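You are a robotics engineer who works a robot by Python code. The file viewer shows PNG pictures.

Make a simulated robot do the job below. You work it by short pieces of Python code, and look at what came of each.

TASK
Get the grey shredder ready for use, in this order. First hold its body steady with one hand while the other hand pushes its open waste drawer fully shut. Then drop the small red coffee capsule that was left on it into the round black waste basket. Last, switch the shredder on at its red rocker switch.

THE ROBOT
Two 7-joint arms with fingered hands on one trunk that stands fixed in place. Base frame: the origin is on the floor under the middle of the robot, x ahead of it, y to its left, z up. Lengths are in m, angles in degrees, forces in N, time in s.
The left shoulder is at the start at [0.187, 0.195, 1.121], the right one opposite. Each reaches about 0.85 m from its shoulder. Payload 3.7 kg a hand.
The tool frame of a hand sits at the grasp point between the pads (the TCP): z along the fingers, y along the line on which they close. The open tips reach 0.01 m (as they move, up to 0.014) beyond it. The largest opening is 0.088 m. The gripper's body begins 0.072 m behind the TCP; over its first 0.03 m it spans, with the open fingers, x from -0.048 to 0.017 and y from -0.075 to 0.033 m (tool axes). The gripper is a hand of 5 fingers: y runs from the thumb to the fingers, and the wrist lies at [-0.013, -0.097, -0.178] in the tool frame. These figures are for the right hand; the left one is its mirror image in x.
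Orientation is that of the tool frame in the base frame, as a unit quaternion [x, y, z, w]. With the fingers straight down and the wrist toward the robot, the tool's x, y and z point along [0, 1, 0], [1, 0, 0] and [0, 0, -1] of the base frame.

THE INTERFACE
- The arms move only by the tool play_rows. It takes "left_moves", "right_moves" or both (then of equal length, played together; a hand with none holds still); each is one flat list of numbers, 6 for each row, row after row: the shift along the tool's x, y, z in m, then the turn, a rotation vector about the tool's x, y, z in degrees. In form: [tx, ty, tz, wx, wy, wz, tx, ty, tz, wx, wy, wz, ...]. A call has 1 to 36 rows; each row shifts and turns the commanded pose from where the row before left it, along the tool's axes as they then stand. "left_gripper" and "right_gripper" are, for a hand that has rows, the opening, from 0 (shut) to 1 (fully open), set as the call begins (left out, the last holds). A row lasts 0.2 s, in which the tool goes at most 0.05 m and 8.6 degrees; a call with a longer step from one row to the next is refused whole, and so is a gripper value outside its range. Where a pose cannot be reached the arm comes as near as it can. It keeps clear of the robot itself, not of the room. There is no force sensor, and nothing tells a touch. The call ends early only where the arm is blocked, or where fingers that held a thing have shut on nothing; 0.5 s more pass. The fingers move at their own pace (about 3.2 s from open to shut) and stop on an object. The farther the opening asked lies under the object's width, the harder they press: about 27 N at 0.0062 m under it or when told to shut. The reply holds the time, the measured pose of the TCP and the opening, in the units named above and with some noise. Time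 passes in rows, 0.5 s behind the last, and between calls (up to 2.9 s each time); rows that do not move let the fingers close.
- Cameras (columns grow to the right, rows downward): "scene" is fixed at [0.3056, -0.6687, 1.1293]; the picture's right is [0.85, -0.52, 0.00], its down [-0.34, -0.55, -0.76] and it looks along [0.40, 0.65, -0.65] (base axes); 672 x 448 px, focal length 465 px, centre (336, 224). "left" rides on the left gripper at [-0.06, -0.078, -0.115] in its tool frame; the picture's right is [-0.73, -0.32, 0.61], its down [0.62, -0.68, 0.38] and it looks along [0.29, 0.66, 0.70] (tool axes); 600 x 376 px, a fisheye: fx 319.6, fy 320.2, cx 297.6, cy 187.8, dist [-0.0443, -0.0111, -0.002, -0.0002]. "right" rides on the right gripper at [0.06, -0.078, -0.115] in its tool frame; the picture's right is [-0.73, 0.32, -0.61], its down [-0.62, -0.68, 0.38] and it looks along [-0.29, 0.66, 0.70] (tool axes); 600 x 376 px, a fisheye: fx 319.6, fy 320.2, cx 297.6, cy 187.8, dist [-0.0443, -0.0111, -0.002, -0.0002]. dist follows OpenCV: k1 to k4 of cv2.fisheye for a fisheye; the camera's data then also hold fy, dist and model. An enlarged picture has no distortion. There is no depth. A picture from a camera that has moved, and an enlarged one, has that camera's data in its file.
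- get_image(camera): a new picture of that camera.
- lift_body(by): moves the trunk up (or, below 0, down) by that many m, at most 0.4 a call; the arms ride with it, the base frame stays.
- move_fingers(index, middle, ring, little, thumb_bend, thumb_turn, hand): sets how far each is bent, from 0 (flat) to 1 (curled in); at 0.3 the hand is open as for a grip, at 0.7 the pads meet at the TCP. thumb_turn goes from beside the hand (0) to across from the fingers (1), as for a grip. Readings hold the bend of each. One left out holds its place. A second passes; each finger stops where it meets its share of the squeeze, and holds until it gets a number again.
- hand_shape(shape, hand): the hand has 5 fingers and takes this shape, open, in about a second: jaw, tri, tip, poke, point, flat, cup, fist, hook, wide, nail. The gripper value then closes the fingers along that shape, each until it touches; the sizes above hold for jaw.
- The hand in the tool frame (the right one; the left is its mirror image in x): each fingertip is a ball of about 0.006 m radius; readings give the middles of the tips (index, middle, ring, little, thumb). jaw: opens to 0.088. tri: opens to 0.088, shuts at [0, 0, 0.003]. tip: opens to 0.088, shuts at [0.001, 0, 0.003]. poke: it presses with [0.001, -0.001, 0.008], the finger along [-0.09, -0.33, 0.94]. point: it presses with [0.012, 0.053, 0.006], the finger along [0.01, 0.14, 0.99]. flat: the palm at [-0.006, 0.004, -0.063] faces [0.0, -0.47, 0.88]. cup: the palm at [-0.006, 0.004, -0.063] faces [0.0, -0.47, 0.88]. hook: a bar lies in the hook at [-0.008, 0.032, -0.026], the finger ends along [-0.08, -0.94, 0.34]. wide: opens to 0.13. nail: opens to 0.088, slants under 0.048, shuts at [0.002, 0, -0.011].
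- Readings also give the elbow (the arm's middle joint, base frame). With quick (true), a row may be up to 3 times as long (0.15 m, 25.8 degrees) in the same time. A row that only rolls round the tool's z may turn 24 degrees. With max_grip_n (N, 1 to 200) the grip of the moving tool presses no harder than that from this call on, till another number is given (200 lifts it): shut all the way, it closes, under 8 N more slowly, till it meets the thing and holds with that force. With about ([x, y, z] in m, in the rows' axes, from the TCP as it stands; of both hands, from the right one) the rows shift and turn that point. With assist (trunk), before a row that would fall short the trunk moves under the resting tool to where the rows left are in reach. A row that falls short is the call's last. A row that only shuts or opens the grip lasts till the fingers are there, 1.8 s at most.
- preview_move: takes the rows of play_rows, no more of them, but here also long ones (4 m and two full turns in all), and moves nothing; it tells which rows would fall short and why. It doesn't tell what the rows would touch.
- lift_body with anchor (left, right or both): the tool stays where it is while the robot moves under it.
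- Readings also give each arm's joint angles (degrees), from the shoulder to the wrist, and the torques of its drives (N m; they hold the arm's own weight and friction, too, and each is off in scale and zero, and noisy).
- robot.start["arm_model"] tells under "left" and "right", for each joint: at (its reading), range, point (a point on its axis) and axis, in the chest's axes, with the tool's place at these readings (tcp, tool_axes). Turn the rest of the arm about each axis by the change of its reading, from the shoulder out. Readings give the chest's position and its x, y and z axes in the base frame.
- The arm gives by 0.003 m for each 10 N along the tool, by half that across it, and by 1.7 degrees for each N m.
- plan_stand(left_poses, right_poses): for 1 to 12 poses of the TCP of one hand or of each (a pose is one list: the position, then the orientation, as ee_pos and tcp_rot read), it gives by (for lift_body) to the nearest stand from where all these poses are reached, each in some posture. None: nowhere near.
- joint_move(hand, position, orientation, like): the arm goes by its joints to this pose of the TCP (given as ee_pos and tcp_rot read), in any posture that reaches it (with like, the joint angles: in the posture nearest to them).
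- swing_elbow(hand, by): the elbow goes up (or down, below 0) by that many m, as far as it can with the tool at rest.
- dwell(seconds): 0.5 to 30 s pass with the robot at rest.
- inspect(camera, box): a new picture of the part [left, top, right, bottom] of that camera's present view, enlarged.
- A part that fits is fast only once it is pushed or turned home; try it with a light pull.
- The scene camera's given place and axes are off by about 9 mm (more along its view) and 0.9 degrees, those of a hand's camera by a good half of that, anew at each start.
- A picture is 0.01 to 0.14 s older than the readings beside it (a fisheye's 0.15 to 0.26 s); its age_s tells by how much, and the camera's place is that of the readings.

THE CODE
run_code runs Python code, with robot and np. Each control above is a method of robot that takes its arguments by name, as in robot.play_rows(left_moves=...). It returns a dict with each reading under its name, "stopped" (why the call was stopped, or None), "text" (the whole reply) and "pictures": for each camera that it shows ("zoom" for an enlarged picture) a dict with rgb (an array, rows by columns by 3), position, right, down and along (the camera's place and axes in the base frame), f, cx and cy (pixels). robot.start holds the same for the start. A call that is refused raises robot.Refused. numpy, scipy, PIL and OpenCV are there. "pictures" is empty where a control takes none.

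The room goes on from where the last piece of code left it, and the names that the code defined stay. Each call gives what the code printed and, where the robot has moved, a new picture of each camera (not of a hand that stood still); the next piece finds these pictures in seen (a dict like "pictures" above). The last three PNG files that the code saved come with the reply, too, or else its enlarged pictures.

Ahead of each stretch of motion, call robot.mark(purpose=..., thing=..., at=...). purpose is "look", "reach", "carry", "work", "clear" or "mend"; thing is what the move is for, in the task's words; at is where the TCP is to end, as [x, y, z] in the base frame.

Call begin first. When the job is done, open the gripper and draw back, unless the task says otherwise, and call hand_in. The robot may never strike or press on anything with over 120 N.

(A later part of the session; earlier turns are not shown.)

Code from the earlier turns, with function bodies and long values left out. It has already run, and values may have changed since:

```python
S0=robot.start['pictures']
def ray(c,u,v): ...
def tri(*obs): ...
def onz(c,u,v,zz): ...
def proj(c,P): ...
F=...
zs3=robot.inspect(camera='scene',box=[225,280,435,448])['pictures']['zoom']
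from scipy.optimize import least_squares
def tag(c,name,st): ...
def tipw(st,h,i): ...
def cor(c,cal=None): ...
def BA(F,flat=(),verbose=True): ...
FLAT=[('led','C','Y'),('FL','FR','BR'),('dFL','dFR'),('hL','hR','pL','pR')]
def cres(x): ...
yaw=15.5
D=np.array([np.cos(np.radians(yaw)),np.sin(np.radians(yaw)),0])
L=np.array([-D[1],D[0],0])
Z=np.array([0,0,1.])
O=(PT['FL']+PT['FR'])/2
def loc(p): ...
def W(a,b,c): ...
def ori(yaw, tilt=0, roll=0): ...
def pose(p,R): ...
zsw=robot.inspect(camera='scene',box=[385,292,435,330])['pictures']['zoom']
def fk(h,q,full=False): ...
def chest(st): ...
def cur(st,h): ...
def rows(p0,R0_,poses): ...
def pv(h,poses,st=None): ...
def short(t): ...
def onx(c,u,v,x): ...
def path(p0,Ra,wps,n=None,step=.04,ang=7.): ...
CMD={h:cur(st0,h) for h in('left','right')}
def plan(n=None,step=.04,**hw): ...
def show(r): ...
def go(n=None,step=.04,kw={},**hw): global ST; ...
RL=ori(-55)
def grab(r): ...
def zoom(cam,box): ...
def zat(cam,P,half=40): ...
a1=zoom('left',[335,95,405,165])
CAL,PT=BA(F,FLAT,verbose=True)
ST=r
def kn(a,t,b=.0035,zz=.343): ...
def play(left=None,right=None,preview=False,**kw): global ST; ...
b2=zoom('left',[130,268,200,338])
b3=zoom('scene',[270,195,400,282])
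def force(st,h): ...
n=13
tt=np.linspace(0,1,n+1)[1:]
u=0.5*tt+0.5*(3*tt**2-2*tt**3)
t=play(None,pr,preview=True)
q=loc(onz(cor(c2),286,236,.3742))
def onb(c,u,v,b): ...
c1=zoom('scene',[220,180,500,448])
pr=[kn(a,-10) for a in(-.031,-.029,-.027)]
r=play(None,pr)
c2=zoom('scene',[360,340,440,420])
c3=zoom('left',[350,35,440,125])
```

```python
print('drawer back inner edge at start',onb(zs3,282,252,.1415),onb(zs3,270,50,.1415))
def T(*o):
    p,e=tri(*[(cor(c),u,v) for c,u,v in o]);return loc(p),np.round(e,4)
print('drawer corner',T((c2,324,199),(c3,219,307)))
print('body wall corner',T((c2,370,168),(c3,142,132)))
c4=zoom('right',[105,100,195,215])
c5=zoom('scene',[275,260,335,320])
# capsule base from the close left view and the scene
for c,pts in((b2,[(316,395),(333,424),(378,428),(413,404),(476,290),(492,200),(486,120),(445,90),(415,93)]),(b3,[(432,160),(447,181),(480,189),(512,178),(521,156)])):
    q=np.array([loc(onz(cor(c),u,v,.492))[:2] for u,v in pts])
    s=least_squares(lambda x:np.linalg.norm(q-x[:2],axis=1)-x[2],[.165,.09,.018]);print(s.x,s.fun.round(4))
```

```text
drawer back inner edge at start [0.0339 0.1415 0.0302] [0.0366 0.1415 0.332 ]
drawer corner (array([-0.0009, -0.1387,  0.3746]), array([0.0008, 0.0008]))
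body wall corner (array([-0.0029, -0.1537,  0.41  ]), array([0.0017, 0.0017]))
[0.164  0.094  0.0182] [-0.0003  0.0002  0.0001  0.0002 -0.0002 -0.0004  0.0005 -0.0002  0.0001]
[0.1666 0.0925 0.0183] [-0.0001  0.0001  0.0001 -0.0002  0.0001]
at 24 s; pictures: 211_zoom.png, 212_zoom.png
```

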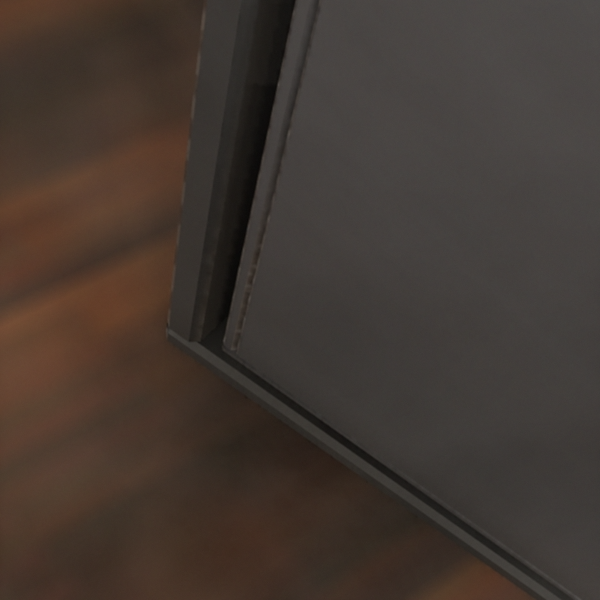

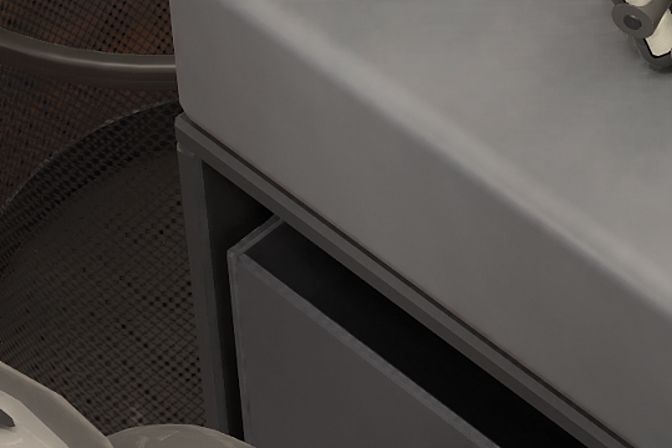

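```python
RC=ori(-45)
CAP=W(.165,.0932,0)
def cp(zz): return (CAP+zz*Z-RC.apply([.002,0,0]),RC)
wr=[kn(-.06,-10),(W(-.125,-.01,.38),ori(yaw,-10)),(W(-.11,-.07,.47),ori(yaw,-8))]
pr=path(*CMD['right'],wr,n=11)
pl=[CMD['left']]*3+path(*CMD['left'],[(W(.043,.08,.515),RL),(W(.085,.085,.543),ori(-52)),cp(.54)],n=8)
t=play(pl,pr,preview=True);print(t)
print(proj(cor(S0['scene']),pr[-1][0]+pr[-1][1].apply([-.013,-.097,-.178])))
if 'every row' in t:
    robot.mark(purpose='reach',thing='small red coffee capsule',at=[float(x) for x in cp(.5065)[0]])
    r=play(pl,pr)
    c2=zoom('scene',[360,340,440,420])
    d1=zat('scene',CAP+.52*Z,45)
    d2=zoom('left',[210,140,400,370])
```

```text
every row is in reach
[[293.7595 318.474 ]]
t 28.7 stopped None trunk [-0.06, 0.355] [0.2379, 0.0004, 1.0438]
left [ 0.7382 -0.0731  0.5387] loc [0.1614 0.0914 0.5387] err [-0.0016 -0.0012 -0.0013] [-0.2  0.3  0.2] w 0.086 bend [0.3, 0.3, 0.3, 0.3, 0.11, 0.97]
   q [73.2, 2.8, -44.3, 68.7, 26.3, -52.4, -7.0] tau [14.35, -2.88, 2.25, 6.68, 0.04, 0.43, -0.02] elbow [0.4335, 0.1895, 0.7491]
right [ 0.5187 -0.3023  0.4698] loc [-0.1114 -0.0708  0.4698] err [-0.0011 -0.0011 -0.0002] [ 0.   0.1 -0.1] w 0.0002 bend [0.7, 0.71, 0.71, 0.71, 0.69, 1.0]
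   q [24.2, 48.1, -20.4, 103.5, 28.2, -38.3, 15.3] tau [2.85, 8.55, 4.24, 4.82, -0.11, 0.27, -0.02] elbow [0.1989, -0.4351, 0.8042]
!! left joints allow a turn about the tool's z of: [60.0, -100.0]
!! right joints allow a turn about the tool's z of: [250.0, -200.0]
at 29 s; pictures: scene, right, left, 215_zoom.png, 217_zoom.png, 218_zoom.png
```

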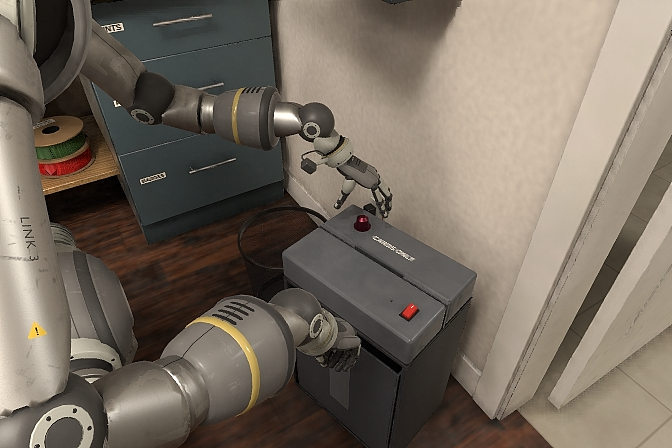

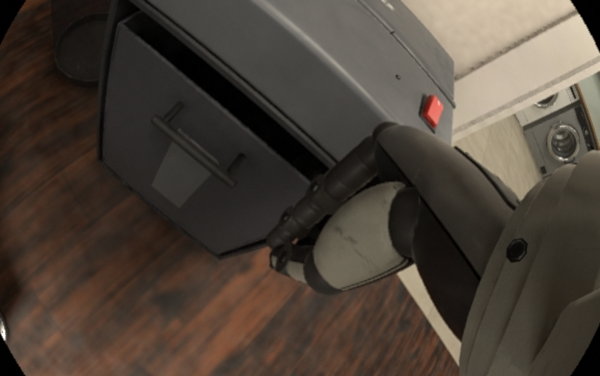

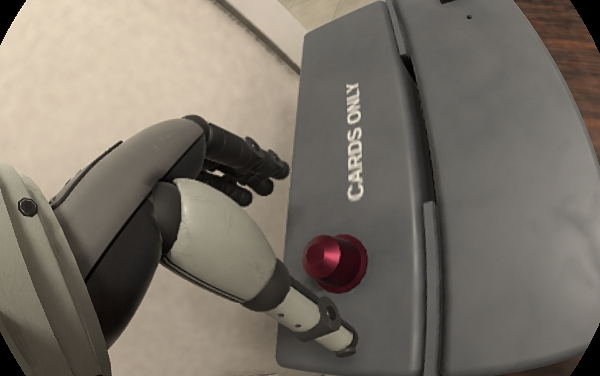

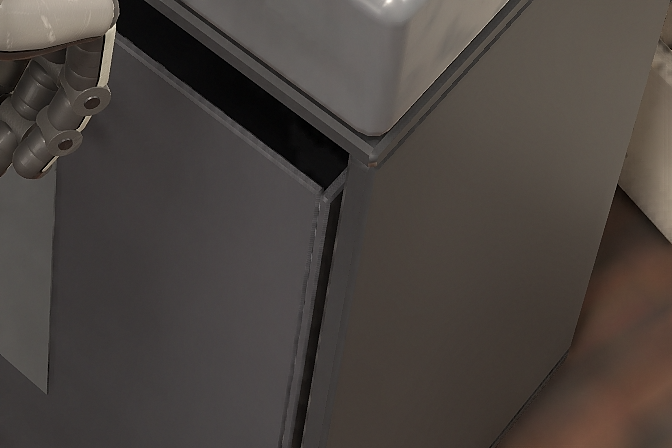

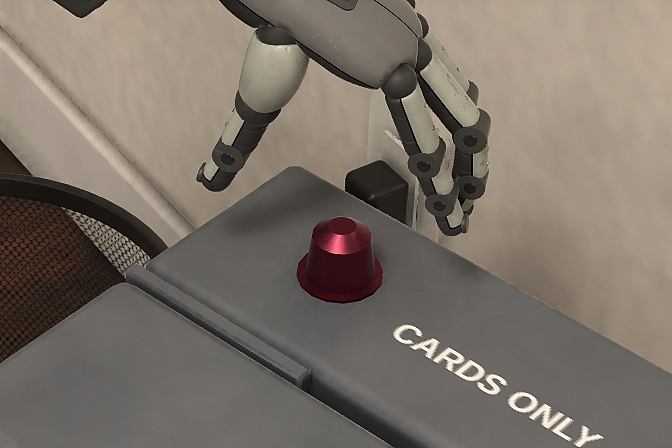

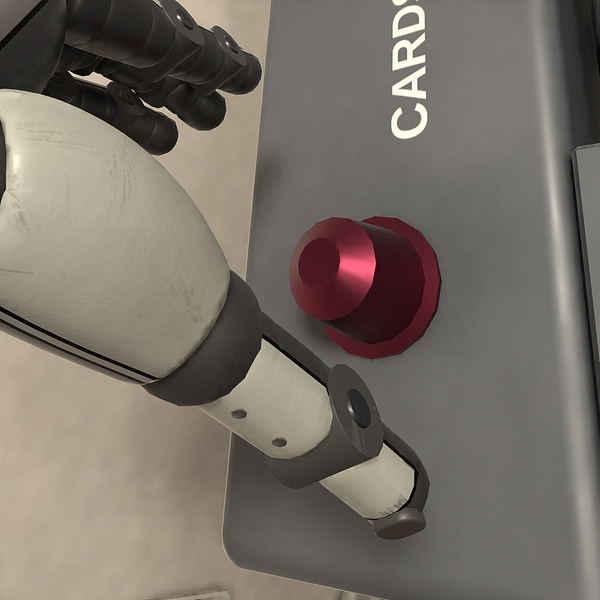

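```python
print(ST['left_fingertips'])
g=robot.get_image(camera='left');print(g.get('left_bend'),g.get('left_fingertips'),g.get('left_ee_pos'))
print(T((d2,319.5,262),(d1,342,226)))
q=np.array([loc(onz(cor(d2),u,v,.492))[:2] for u,v in[(327,338),(350,354),(378,357),(404,349),(425,328),(438,300),(439,270),(430,243),(408,223),(382,217)]])
s=least_squares(lambda x:np.linalg.norm(q-x[:2],axis=1)-x[2],[.165,.09,.018]);print(s.x,s.fun.round(4))
print([proj(cor(d2),tipw(ST,'left',i))[0].round(0) for i in range(5)])
print([proj(cor(d1),tipw(ST,'left',i))[0].round(0) for i in range(5)])
e1=zoom('right',[385,60,460,135])
print({k:proj(cor(e1),PT[k])[0].round(1) for k in('led','mark')})
```

```text
[[-0.0048, 0.0495, 0.0014], [0.0087, 0.049, 0.0038], [0.0237, 0.0505, -0.0001], [0.0364, 0.048, -0.0159], [0.0001, -0.0498, 0.0013]]
None None None
(array([0.1678, 0.094 , 0.5159]), array([0.0006, 0.0006]))
[0.1666 0.0946 0.0181] [ 0.0005 -0.0001 -0.0005 -0.0001 -0.0001  0.0002  0.0002  0.0003 -0.0001
 -0.0004]
[array([233.,  58.]), array([203.,  97.]), array([151., 123.]), array([ 73., 139.]), array([388., 463.])]
[array([456., 221.]), array([459., 205.]), array([469., 176.]), array([470., 127.]), array([219., 179.])]
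{'led': array([ 92.8, 185.2]), 'mark': array([369.1, 339.2])}
at 29 s; pictures: 221_zoom.png
```

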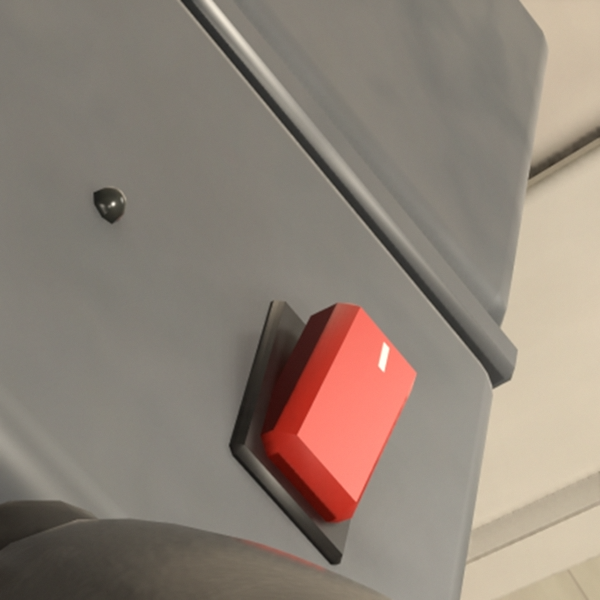

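```python
CMD['left']=(CMD['left'][0]+[-.001,-.001,-.001],CMD['left'][1])
CMD['right']=(CMD['right'][0]+[-.001,-.0008,-.0004],CMD['right'][1])
CAP=W(.1665,.0935,0)
pl=[cp(v) for v in(.534,.524,.515,.5095,.507)]
r=play(pl,None,left_gripper=0.55);print(r['left_fingertips'])
d1=zat('scene',CAP+.51*Z,38)
d2=zoom('left',[220,170,370,330])
```

```text
t 30.2 stopped None trunk [-0.06, 0.355] [0.2379, 0.0003, 1.0438]
left [ 0.7405 -0.0699  0.5074] loc [0.1645 0.0939 0.5074] err [-0.0007  0.0013  0.0004] [-0.2  0.2  0.2] w 0.0486 bend [0.48, 0.48, 0.48, 0.49, 0.47, 1.0]
   q [73.4, 1.4, -44.5, 61.3, 27.7, -46.5, -10.1] tau [14.28, -3.09, 1.67, 6.53, 0.06, 0.4, -0.01] elbow [0.4339, 0.1803, 0.7522]
right [ 0.5188 -0.3023  0.4698] loc [-0.1113 -0.0708  0.4698] err [-0.     -0.0003  0.0002] [ 0.   0.1 -0.1] w 0.0002 bend [0.7, 0.71, 0.71, 0.71, 0.69, 1.0]
   q [24.2, 48.1, -20.4, 103.5, 28.2, -38.4, 15.3] tau [2.85, 8.45, 4.17, 4.68, -0.05, 0.38, -0.01] elbow [0.1989, -0.4351, 0.8042]
!! left joints allow a turn about the tool's z of: [50.0, -90.0]
[[-0.0046, 0.0299, 0.0043], [0.009, 0.03, 0.0025], [0.0239, 0.0318, -0.0003], [0.0351, 0.0299, -0.0088], [0.0003, -0.0307, 0.0021]]
at 30 s; pictures: scene, left, 224_zoom.png, 225_zoom.png
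```

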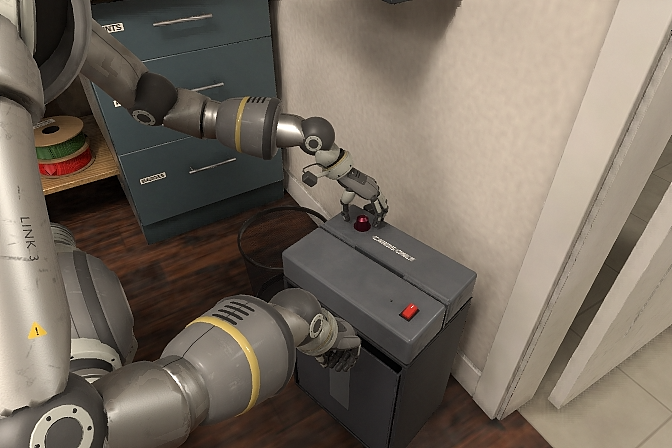

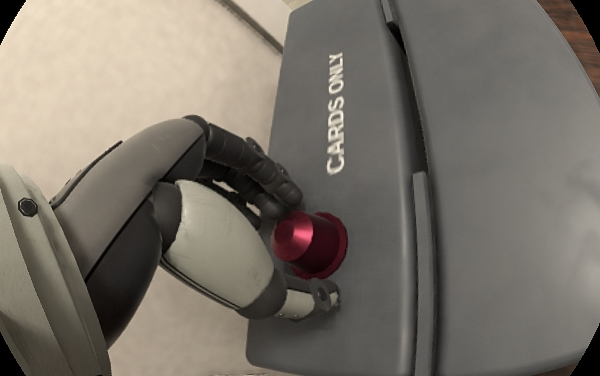

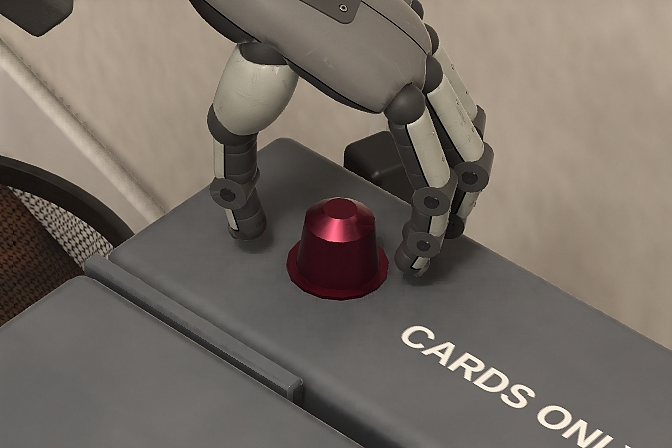

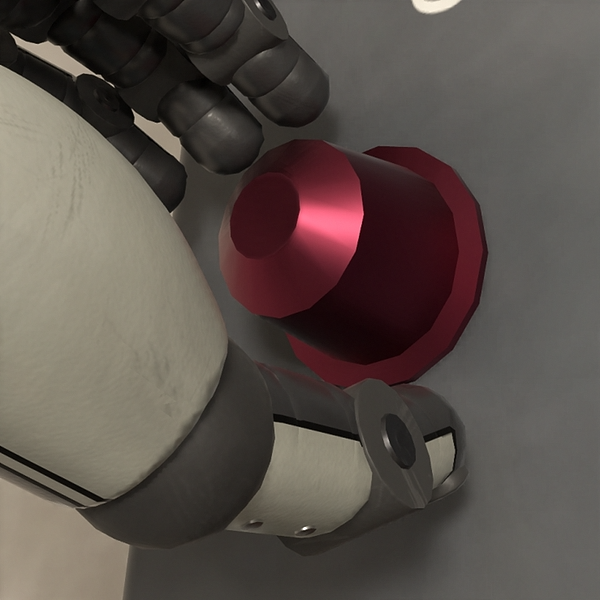

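```python
p,R=cur(ST,'left')
def TT(*o):
    q,e=tri(*[(cor(c),u,v) for c,u,v in o]);return R.inv().apply(q-p)
i_=TT((d1,412,262),(d2,294,92));t_=TT((d1,249,225),(d2,428,428));c_=TT((d1,339,208),(d2,264,214))
print(i_,t_,c_)
off=c_[0]-((i_[0]+.0046)+(t_[0]-.0003))/2;print('x of capsule',off)
if abs(off-.002)<.0025:
    r=play([CMD['left']]*2,None,left_gripper=0.0,max_grip_n=9);print(r['left_fingertips'])
    d1=zat('scene',CAP+.51*Z,38)
    d2=zoom('left',[220,170,370,330])
```

```text
[-0.0021  0.029   0.0067] [-0.0022 -0.0301  0.0008] [ 0.0019  0.0015 -0.0096]
x of capsule 0.0018698376927570115
t 32.2 stopped None trunk [-0.06, 0.355] [0.2378, 0.0003, 1.0439]
left [ 0.7405 -0.0697  0.5079] loc [0.1645 0.0941 0.5079] err [-0.0007  0.0015  0.0009] [-0.2  0.2  0.2] w 0.02 bend [0.6, 0.6, 0.66, 0.66, 0.59, 1.0]
   q [73.4, 1.5, -44.5, 61.4, 27.7, -46.6, -10.1] tau [13.43, -2.53, 1.44, 6.34, 0.07, 0.36, -0.01] elbow [0.4339, 0.1803, 0.7522]
right [ 0.5187 -0.3023  0.4698] loc [-0.1114 -0.0708  0.4698] err [-0.0001 -0.0003  0.0002] [ 0.   0.1 -0.1] w 0.0002 bend [0.7, 0.71, 0.71, 0.71, 0.69, 1.0]
   q [24.2, 48.0, -20.4, 103.5, 28.2, -38.4, 15.3] tau [2.76, 8.68, 4.22, 4.7, -0.05, 0.39, -0.02] elbow [0.1989, -0.4351, 0.8042]
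!! left joints allow a turn about the tool's z of: [50.0, -90.0]
[[-0.0053, 0.0159, 0.0042], [0.0091, 0.0166, 0.0029], [0.0228, 0.0111, 0.0006], [0.0351, 0.0122, -0.01], [-0.0002, -0.0193, 0.0031]]
at 32 s; pictures: scene, left, 229_zoom.png, 230_zoom.png
```

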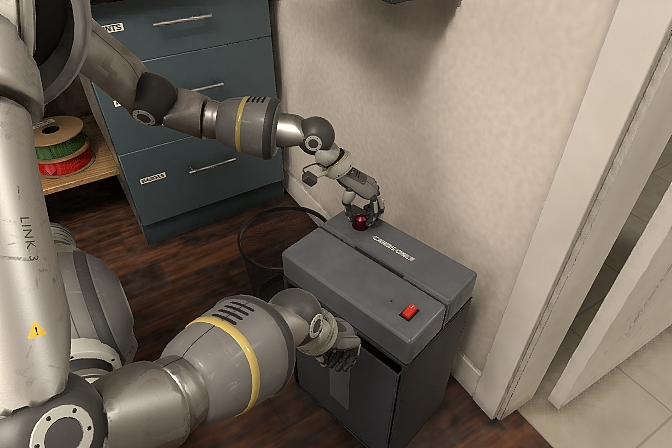

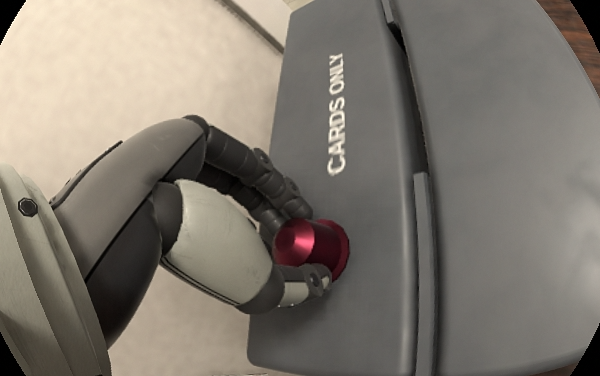

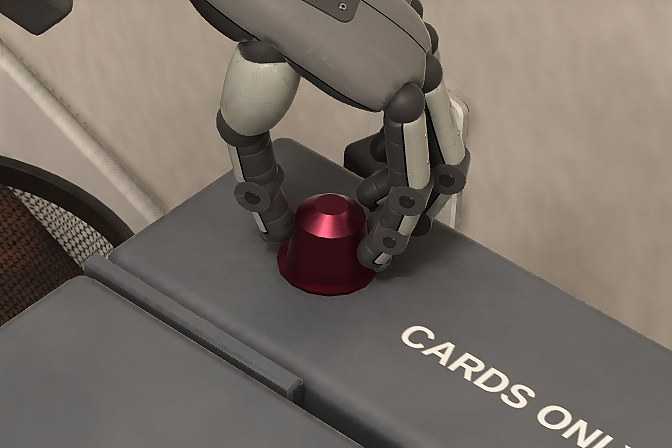

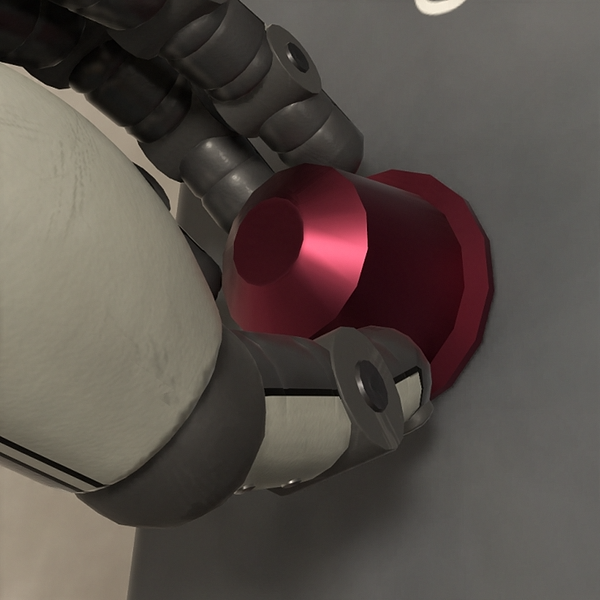

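```python
s=least_squares(cres,[.68,.19,.29,.12]);BASK=s.x;print(BASK)
B=np.array([BASK[0],BASK[1],0])
w=[(W(.166,.17,.545),ori(-38)),(B+[.003,-.02,.47],ori(-20,-4)),(B+.295*Z,ori(-15,-8))]
lift=[cp(v) for v in(.511,.519,.529)]
pl=path(*lift[-1],w,n=16)
t=play(lift+pl,None,preview=True);print(t)
if 'every row' in t:
    robot.mark(purpose='carry',thing='small red coffee capsule',at=[float(x) for x in pl[-1][0]])
    r=play(lift+pl,None);print(r['left_fingertips'])
    d1=zat('scene',B+.29*Z,60)
```

```text
[0.6823 0.1973 0.2882 0.1249]
left hand would fall short: row 19 (row 19: the arm is stretched; short by 0.015 m and 0.0 degrees; the last pose is in reach with the trunk moved by -0.05 m; with assist the robot looks for a place from which the rows are in reach)
at 32 s; pictures: scene
```

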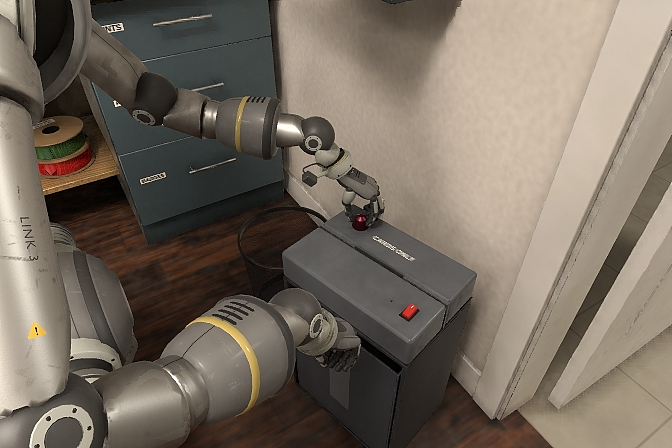

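```python
w=[(W(.166,.17,.545),ori(-38)),(B+[0,-.02,.47],ori(-18,0)),(B+[-.012,0,.325],ori(-8,0))]
pl=path(*lift[-1],w,n=15)
t=play(lift+pl,None,preview=True);print(t)
if 'every row' in t:
    robot.mark(purpose='carry',thing='small red coffee capsule',at=[float(x) for x in pl[-1][0]])
    r=play(lift+pl,None);print(r['left_fingertips'])
    d1=zat('scene',B+.29*Z,60)
```

```text
every row is in reach
t 36.2 stopped None trunk [-0.06, 0.355] [0.2376, 0.0003, 1.0442]
left [0.6683 0.1974 0.3254] loc [0.1663 0.3708 0.3254] err [-0.002   0.0001  0.0004] [-0.2  0.3 -0. ] w 0.02 bend [0.6, 0.61, 0.66, 0.66, 0.59, 1.0]
   q [57.6, 12.5, -27.7, 41.9, 17.2, -14.2, 7.3] tau [9.6, 2.31, 0.8, 4.58, 0.09, 0.47, -0.02] elbow [0.3553, 0.2545, 0.7188]
right [ 0.5187 -0.3023  0.4699] loc [-0.1114 -0.0708  0.4699] err [-0.0001 -0.0003  0.0003] [ 0.   0.1 -0.1] w 0.0002 bend [0.71, 0.71, 0.71, 0.71, 0.71, 1.0]
   q [24.2, 48.0, -20.4, 103.4, 28.2, -38.4, 15.3] tau [2.81, 8.75, 4.08, 4.53, 0.0, 0.42, -0.03] elbow [0.2018, -0.4319, 0.8049]
!! left joints allow a turn about the tool's z of: [0.0, -30.0]
[[-0.0053, 0.0159, 0.0042], [0.0094, 0.0164, 0.0032], [0.0228, 0.0111, 0.0006], [0.0351, 0.0122, -0.01], [-0.0014, -0.0189, 0.0028]]
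at 36 s; pictures: scene, left, 237_zoom.png
```

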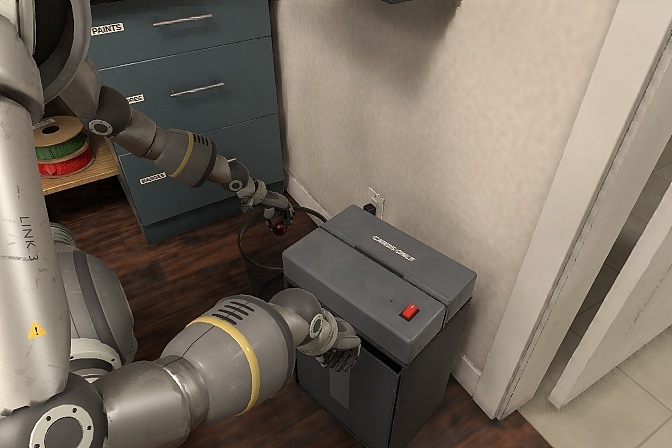

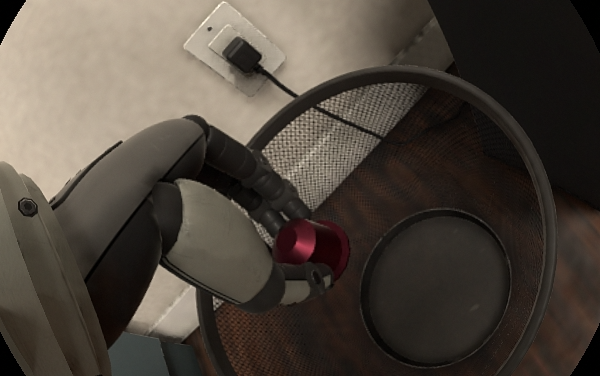

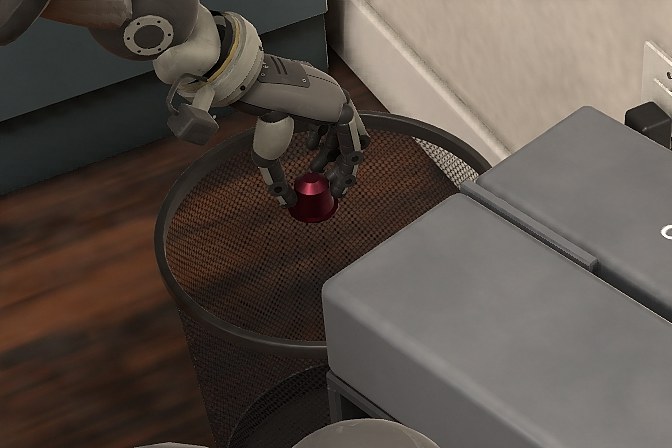

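```python
robot.mark(purpose='clear',thing='small red coffee capsule',at=[float(x) for x in CMD['left'][0]])
r=play([CMD['left']],None,left_gripper=1.0)
d2=zoom('left',[350,200,520,376])
```

```text
t 38.3 stopped None trunk [-0.06, 0.355] [0.2377, 0.0003, 1.0442]
left [0.6683 0.1972 0.3254] loc [0.1663 0.3706 0.3254] err [-0.002  -0.0001  0.0004] [-0.2  0.3 -0. ] w 0.0867 bend [0.3, 0.3, 0.3, 0.31, 0.3, 0.97]
   q [57.6, 12.5, -27.7, 42.0, 17.1, -14.3, 7.3] tau [9.94, 2.47, 0.99, 4.46, 0.02, 0.45, 0.05] elbow [0.3553, 0.2545, 0.7188]
right [ 0.5187 -0.3023  0.4697] loc [-0.1114 -0.0708  0.4697] err [-0.0001 -0.0003  0.0001] [ 0.   0.1 -0.1] w 0.0002 bend [0.71, 0.71, 0.71, 0.71, 0.71, 1.0]
   q [24.2, 48.0, -20.4, 103.4, 28.2, -38.3, 15.3] tau [2.71, 8.69, 4.13, 4.74, -0.05, 0.41, -0.02] elbow [0.2018, -0.4319, 0.8049]
!! left joints allow a turn about the tool's z of: [0.0, -30.0]
at 38 s; pictures: scene, left, 240_zoom.png
```

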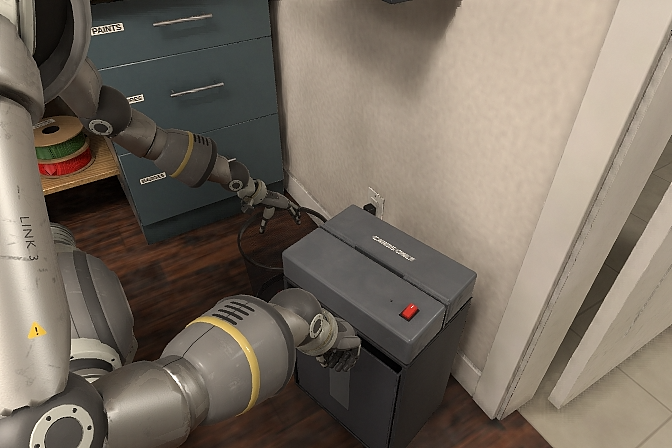

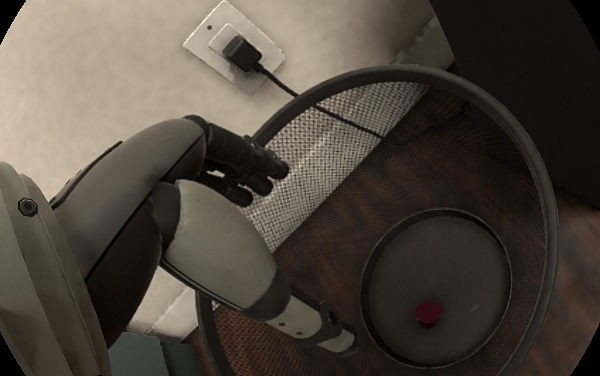

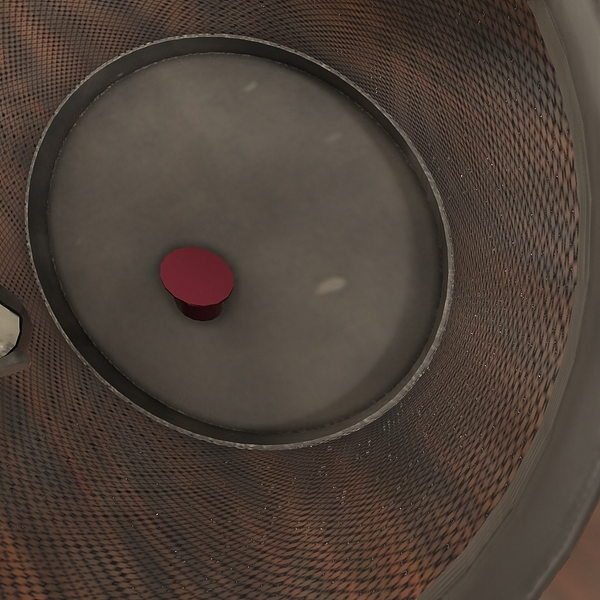

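```python
F['led']+=[(e1,110,204)];F['mark']+=[(e1,384,357)]
CAL_old=CAL
CAL,PT=BA(F,FLAT,verbose=False);print(loc(PT['mark']),loc(PT['led']))
print('rocker corners',T((a1,187,268),(e1,336,305),(zsw,345,137)),T((a1,335,215),(e1,297,433),(zsw,249,247)),T((a1,181,213),(e1,411,374),(zsw,416,177)))
MK=PT['mark'].copy()
RS=ori(yaw,4);PK=np.array([.001,-.001,.008])
def sp(dz): return (MK+dz*Z-RS.apply(PK),RS)
wr=[(W(-.075,-.085,.535),ori(yaw,-3)),(W(.01,-.108,.545),ori(yaw,2)),sp(.018)]
wl=[(np.array([.64,.197,.47]),ori(-10)),(np.array([.57,.18,.62]),ori(-15))]
pr=path(*CMD['right'],wr,n=11);pl=path(*CMD['left'],wl,n=11)
t=play(pl,pr,preview=True);print(t)
if 'every row' in t:
    robot.mark(purpose='reach',thing='red rocker switch',at=[float(x) for x in sp(0)[0]])
    r=robot.hand_shape(shape='poke',hand='right');print(r['stopped'],r['right_fingertips'])
    r=play(pl,pr);print(r['right_fingertips'])
    f1=zat('scene',MK+.01*Z,30)
    f2=zat('right',MK+.008*Z,55)
    f3=zat('left',MK+.01*Z,22)
```

```text
[ 0.0516 -0.1169  0.5022] [ 0.0449 -0.0773  0.4924]
rocker corners (array([ 0.056 , -0.1106,  0.501 ]), array([0.0014, 0.0015, 0.0003])) (array([ 0.0323, -0.1108,  0.4976]), array([0.0002, 0.0002, 0.0004])) (array([ 0.0553, -0.123 ,  0.5021]), array([0.0006, 0.0004, 0.0009]))
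every row is in reach
None [[0.0012, 0.0042, 0.0043], [-0.0088, -0.0035, -0.038], [-0.0217, -0.006, -0.0404], [-0.0318, -0.0073, -0.046], [0.0104, 0.0022, -0.0321]]
t 42.6 stopped None trunk [-0.06, 0.355] [0.2379, 0.0003, 1.044]
left [0.5706 0.1823 0.6222] loc [0.0681 0.3823 0.6222] err [0.0006 0.0023 0.0022] [0.2 0.1 0.1] w 0.0867 bend [0.31, 0.3, 0.3, 0.31, 0.3, 0.97]
   q [31.0, 33.5, -15.6, 130.0, 16.7, -69.3, 18.8] tau [4.57, 5.99, 2.32, 5.64, 0.0, 0.31, -0.01] elbow [0.2171, 0.3701, 0.7499]
right [ 0.6895 -0.3038  0.5273] loc [ 0.0528 -0.1179  0.5273] err [ 0.0008  0.0002 -0.0009] [-0.1  0.2  0. ] w 0.0002 bend [0.71, 0.93, 0.95, 0.96, 1.0, 1.0]
   q [49.0, 44.2, -25.3, 90.0, 40.3, -36.8, 4.3] tau [7.59, 9.57, 5.48, 4.99, -0.09, 0.56, 0.03] elbow [0.3019, -0.4184, 0.7877]
!! left joints allow a turn about the tool's z of: [260.0, -120.0]
!! right joints allow a turn about the tool's z of: [220.0, -170.0]
[[0.0026, 0.0001, 0.0032], [-0.0079, -0.0025, -0.0399], [-0.0209, -0.0063, -0.0456], [-0.0323, -0.0068, -0.0516], [0.006, -0.0031, -0.0341]]
Traceback (most recent call last):
  File "code33", line 19, in <module>
    f3=zat('left',MK+.01*Z,22)
  File "code14", line 13, in zat
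    return zoom(cam,[max(0,u-hx),max(0,v-half),min(Ww,u+hx),min(Hh,v+half)])
  File "code14", line 9, in zoom
    return tag(robot.inspect(camera=cam,box=[int(round(b)) for b in box])['pictures']['zoom'],cam,ST)
               ~~~~~~~~~~~~~^^^^^^^^^^^^^^^^^^^^^^^^^^^^^^^^^^^^^^^^^^^^^
Refused: -40 is not a number from 0 to 376
at 43 s; pictures: scene, right, left, 246_zoom.png, 248_zoom.png
```

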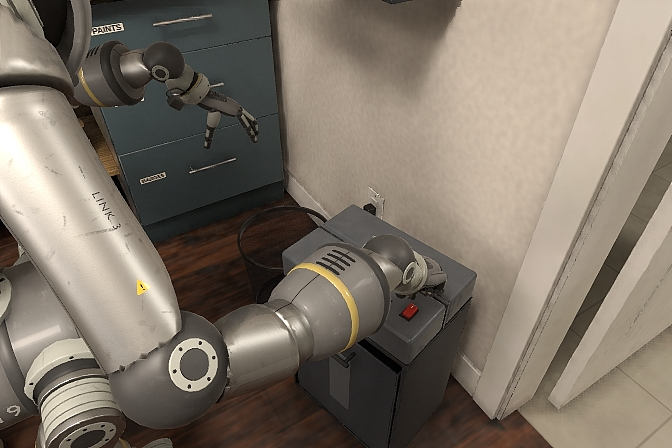

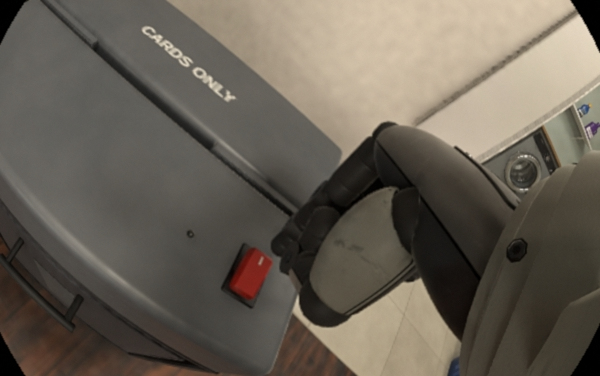

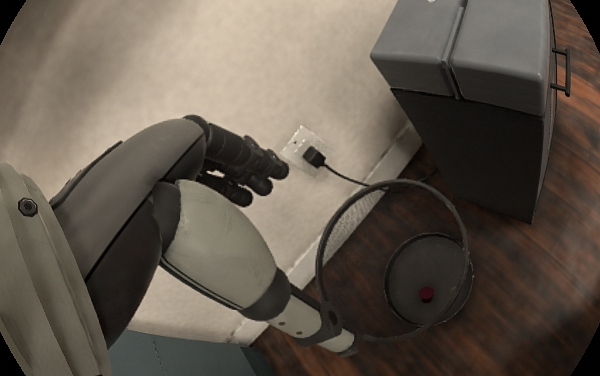

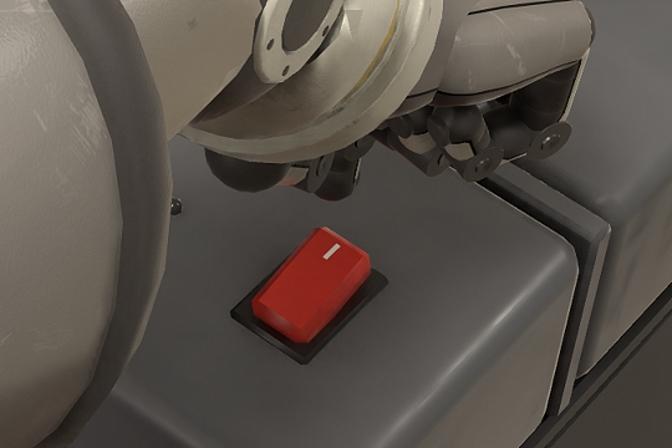

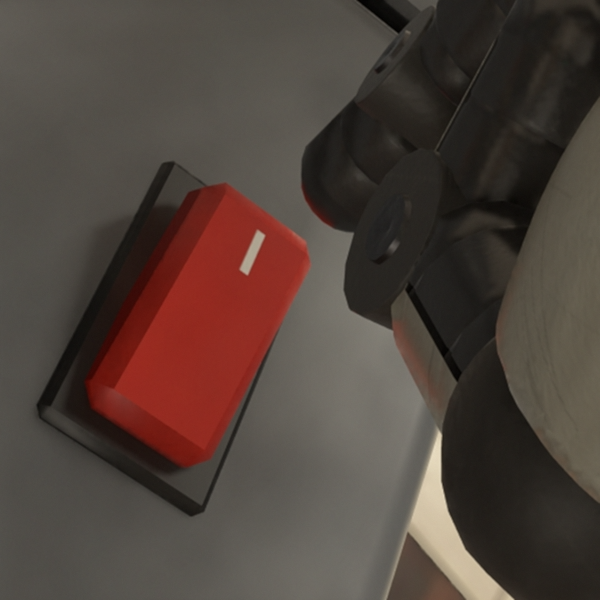

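```python
m_,e=T((f1,331,251),(f2,252,253));print('mark',m_,e)
t_,e=T((f1,338,178),(f2,352,180));print('tip',t_,e,'reading',loc(tipw(ST,'right',0)))
print(proj(cor(f1),tipw(ST,'right',0)),proj(cor(f2),tipw(ST,'right',0)))
```

```text
mark [ 0.0566 -0.1147  0.4973] [0.0009 0.0009]
tip [ 0.0575 -0.1126  0.5197] [0.0001 0.0001] reading [ 0.0531 -0.1153  0.5241]
[[338.5632 181.7559]] [[383.4314 216.3462]]
at 43 s; pictures: none, as the robot has not moved
```

```python
MK=MK-0.0005*D-0.0018*L
robot.mark(purpose='work',thing='red rocker switch',at=[float(x) for x in sp(-.004)[0]])
r=play(None,[sp(v) for v in(.012,.006,.002,-.0005,-.0025,-.004)]);print(r['right_fingertips'],force(r,'right'))
f1=zat('scene',MK+.0*Z,30)
f2=zoom('right',[170,170,340,320])
```

```text
t 44.1 stopped None trunk [-0.06, 0.355] [0.2378, 0.0003, 1.044]
left [0.5702 0.1804 0.6205] loc [0.0672 0.3806 0.6205] err [0.0002 0.0004 0.0005] [0.1 0.2 0.1] w 0.0867 bend [0.31, 0.3, 0.3, 0.31, 0.3, 0.97]
   q [30.9, 33.4, -15.7, 130.0, 16.6, -69.2, 18.8] tau [4.32, 5.2, 2.45, 6.15, -0.07, 0.42, 0.02] elbow [0.2191, 0.3722, 0.7477]
right [ 0.6889 -0.3045  0.5036] loc [ 0.052  -0.1184  0.5036] err [ 0.0002  0.0014 -0.0026] [0.2 0.2 0.1] w 0.0002 bend [0.71, 0.93, 0.95, 0.96, 1.0, 1.0]
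   q [49.7, 42.6, -26.7, 85.4, 41.1, -33.5, 1.8] tau [7.93, 8.59, 4.55, 4.2, 0.07, 0.36, -0.06] elbow [0.3046, -0.4115, 0.7803]
!! right joints allow a turn about the tool's z of: [210.0, -160.0]
[[0.0026, 0.0001, 0.0032], [-0.0079, -0.0025, -0.0399], [-0.0209, -0.0063, -0.0456], [-0.0323, -0.0068, -0.0516], [0.006, -0.0031, -0.0341]] [ 0.7     9.1311 -8.5926]
at 44 s; pictures: scene, right, 253_zoom.png, 254_zoom.png
```

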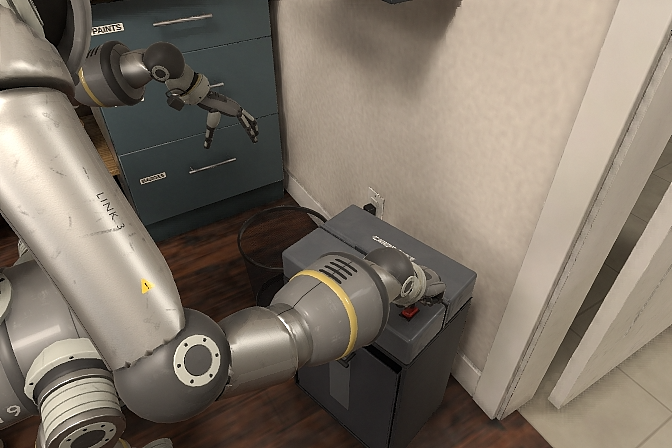

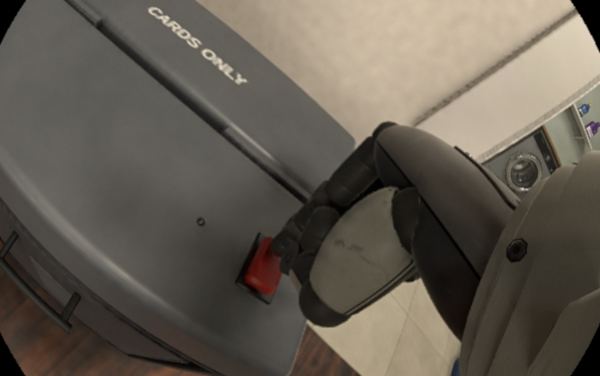

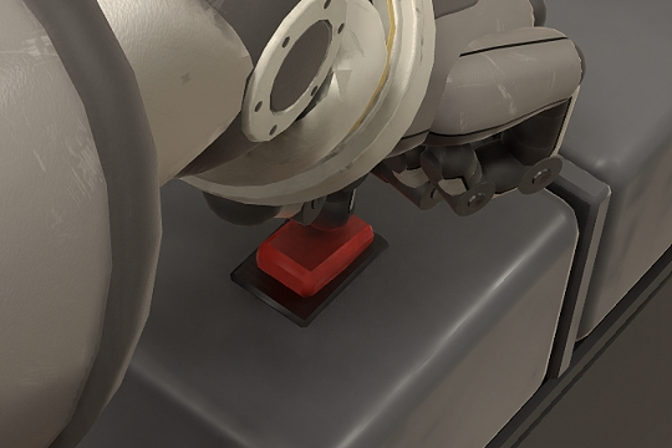

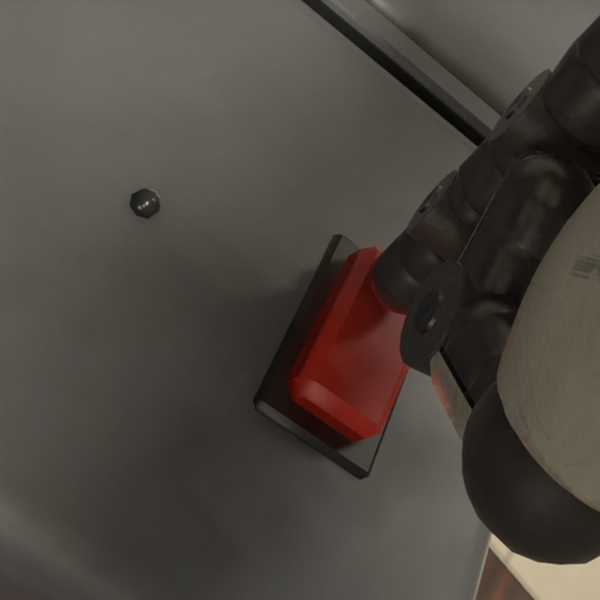

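```python
g1=zoom('scene',[385,292,435,330])
g2=zoom('right',[225,220,315,310])
g3=zoom('right',[170,190,230,250])
```

```text
at 44 s; pictures: 256_zoom.png, 257_zoom.png, 258_zoom.png
```

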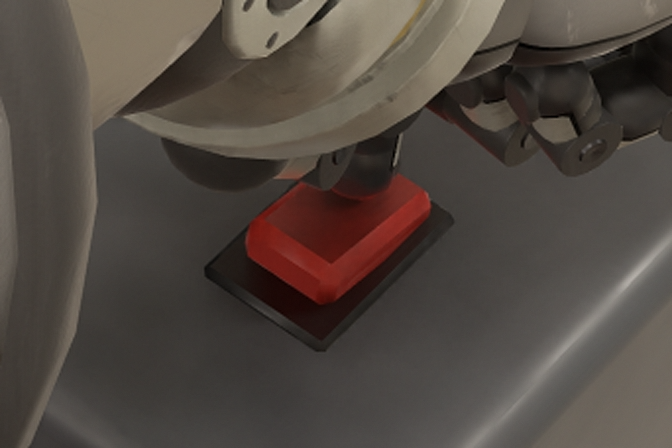

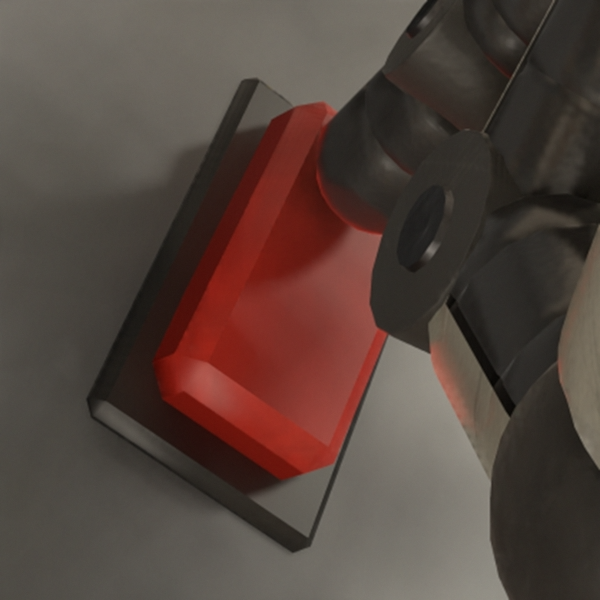

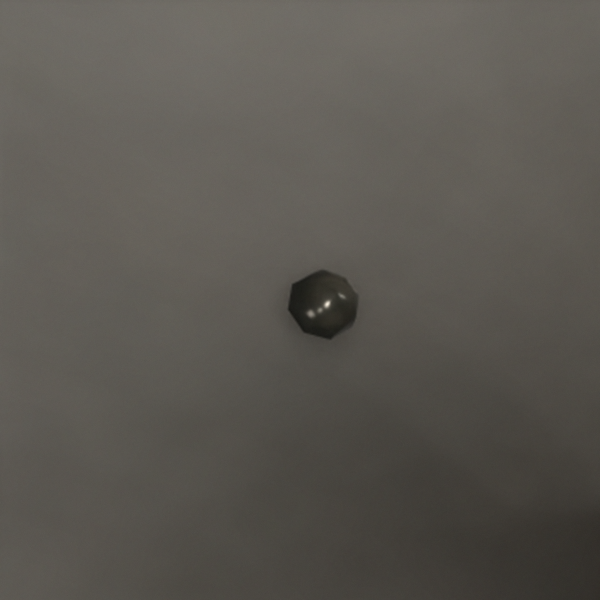

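```python
def tilt(c,f,b,bb):
    A=onb(c,*f,bb);Bk=onb(c,*b,bb);d=Bk-A;return A,Bk,np.degrees(np.arctan2(d[2],d[0])),np.linalg.norm(d)
print('scene before',tilt(zsw,(320,289),(416,177),-.123))
print('scene now   ',tilt(g1,(331,265),(420,189),-.123))
print('scene bezel ',tilt(g1,(325,346),(453,215),-.129))
print('right now   ',tilt(g2,(208,361),(329,118),-.109))
print('right bezel ',tilt(g2,(99,398),(258,80),-.103))
print('right before',tilt(e1,(297,433),(359,307),-.110))
print('left before',tilt(a1,(335,215),(192,266),-.1105))
```

```text
scene before (array([ 0.0332, -0.123 ,  0.4981]), array([ 0.0561, -0.123 ,  0.5024]), np.float64(10.740644734131783), np.float64(0.023366432677364782))
scene now    (array([ 0.0353, -0.123 ,  0.5015]), array([ 0.0579, -0.123 ,  0.4981]), np.float64(-8.66568011883349), np.float64(0.02290720166233059))
scene bezel  (array([ 0.0263, -0.129 ,  0.4967]), array([ 0.0579, -0.129 ,  0.4972]), np.float64(0.8712384449399557), np.float64(0.03154670766323575))
right now    (array([ 0.0369, -0.109 ,  0.4939]), array([ 0.0596, -0.109 ,  0.4972]), np.float64(8.107145249357531), np.float64(0.022960495838374968))
right bezel  (array([ 0.0306, -0.103 ,  0.4918]), array([ 0.0608, -0.103 ,  0.4939]), np.float64(4.063077212298479), np.float64(0.030203279178632587))
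right before (array([ 0.0307, -0.11  ,  0.4983]), array([ 0.0529, -0.11  ,  0.5032]), np.float64(12.511751942022313), np.float64(0.022731939680312854))
left before (array([ 0.032 , -0.1105,  0.4979]), array([ 0.0546, -0.1105,  0.503 ]), np.float64(12.716140672503498), np.float64(0.023196884357851798))
at 44 s; pictures: none, as the robot has not moved
```

```python
g1=zoom('scene',[385,292,435,330])
g2=zoom('right',[185,200,315,320]);print(g2['age_s'],g1['age_s'],g2['position'])
print(proj(cor(g2),np.array([W(.0353,-.110,.5015),W(.0579,-.110,.4981),W(.0332,-.110,.4981),W(.0561,-.110,.5024)])))
g4=zoom('left',[430,0,600,60])
```

```text
0.251 0.073 [ 0.5911 -0.2708  0.6133]
[[375.2032 347.8471]
 [425.1877 194.4761]
 [351.3073 372.2187]
 [440.9571 194.6739]]
at 44 s; pictures: 259_zoom.png, 260_zoom.png, 261_zoom.png
```

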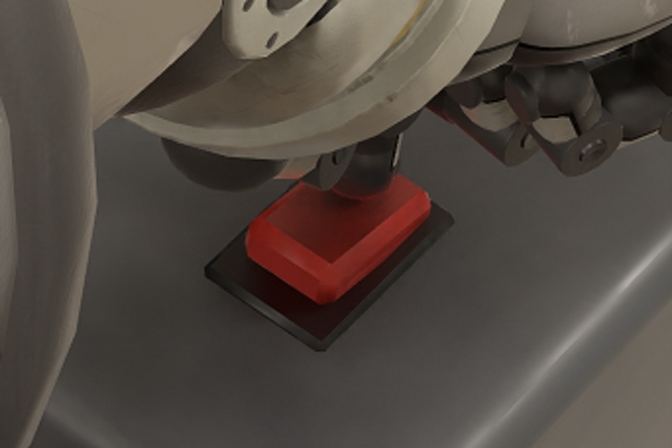

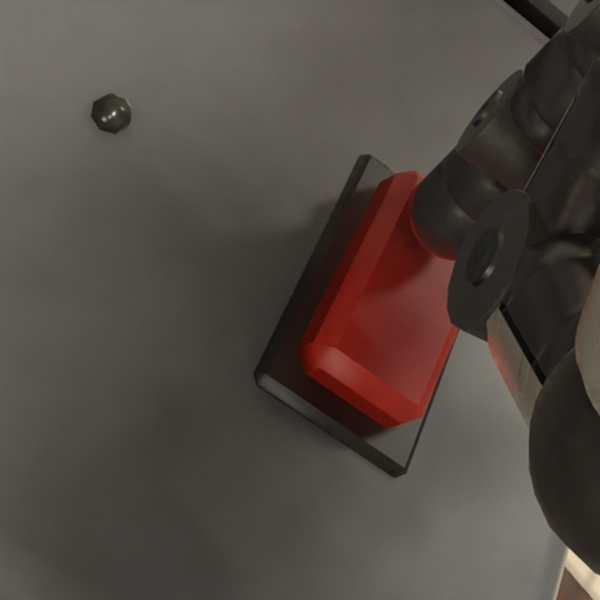

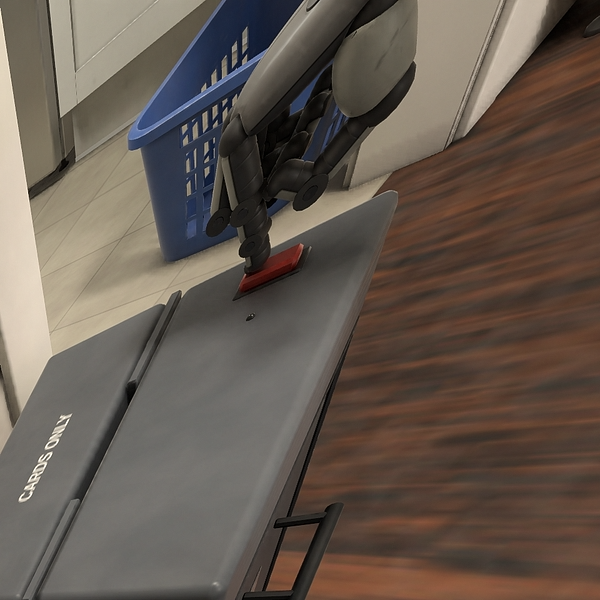

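```python
wr=[sp(.03),(W(.01,-.12,.60),ori(12,0)),(np.array([.52,-.33,.69]),ori(5,0))]
pr=path(*CMD['right'],wr,n=11)
t=play(None,pr,preview=True);print(t)
if 'every row' in t:
    robot.mark(purpose='clear',thing='red rocker switch',at=[float(x) for x in pr[-1][0]])
    r=play(None,pr)
    h1=zat('right',(MK+PT['led'])/2,35)
    h2=zoom('scene',[220,180,500,448])
    h3=zoom('scene',[385,292,435,330])
```

```text
every row is in reach
t 46.7 stopped None trunk [-0.06, 0.355] [0.2382, 0.0003, 1.0436]
left [0.5704 0.1804 0.6205] loc [0.0674 0.3806 0.6205] err [0.0004 0.0004 0.0005] [0.1 0.2 0.1] w 0.0867 bend [0.31, 0.3, 0.3, 0.31, 0.3, 0.97]
   q [30.9, 33.5, -15.7, 130.1, 16.7, -69.2, 18.8] tau [4.26, 5.14, 2.72, 6.24, -0.09, 0.36, -0.02] elbow [0.2191, 0.3722, 0.7477]
right [ 0.5209 -0.3292  0.6893] loc [-0.1164 -0.0973  0.6893] err [ 0.0009  0.0008 -0.0007] [-0.2 -0.   0.1] w 0.0002 bend [0.71, 0.93, 0.95, 0.96, 1.0, 1.0]
   q [-4.8, 59.7, 22.6, 138.7, 35.5, -54.1, 33.2] tau [0.96, 7.71, 5.14, 3.56, -0.12, 0.38, -0.05] elbow [0.1537, -0.487, 0.9048]
!! right joints allow a turn about the tool's z of: [70.0, -250.0]
at 47 s; pictures: scene, right, 265_zoom.png, 266_zoom.png, 267_zoom.png
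```

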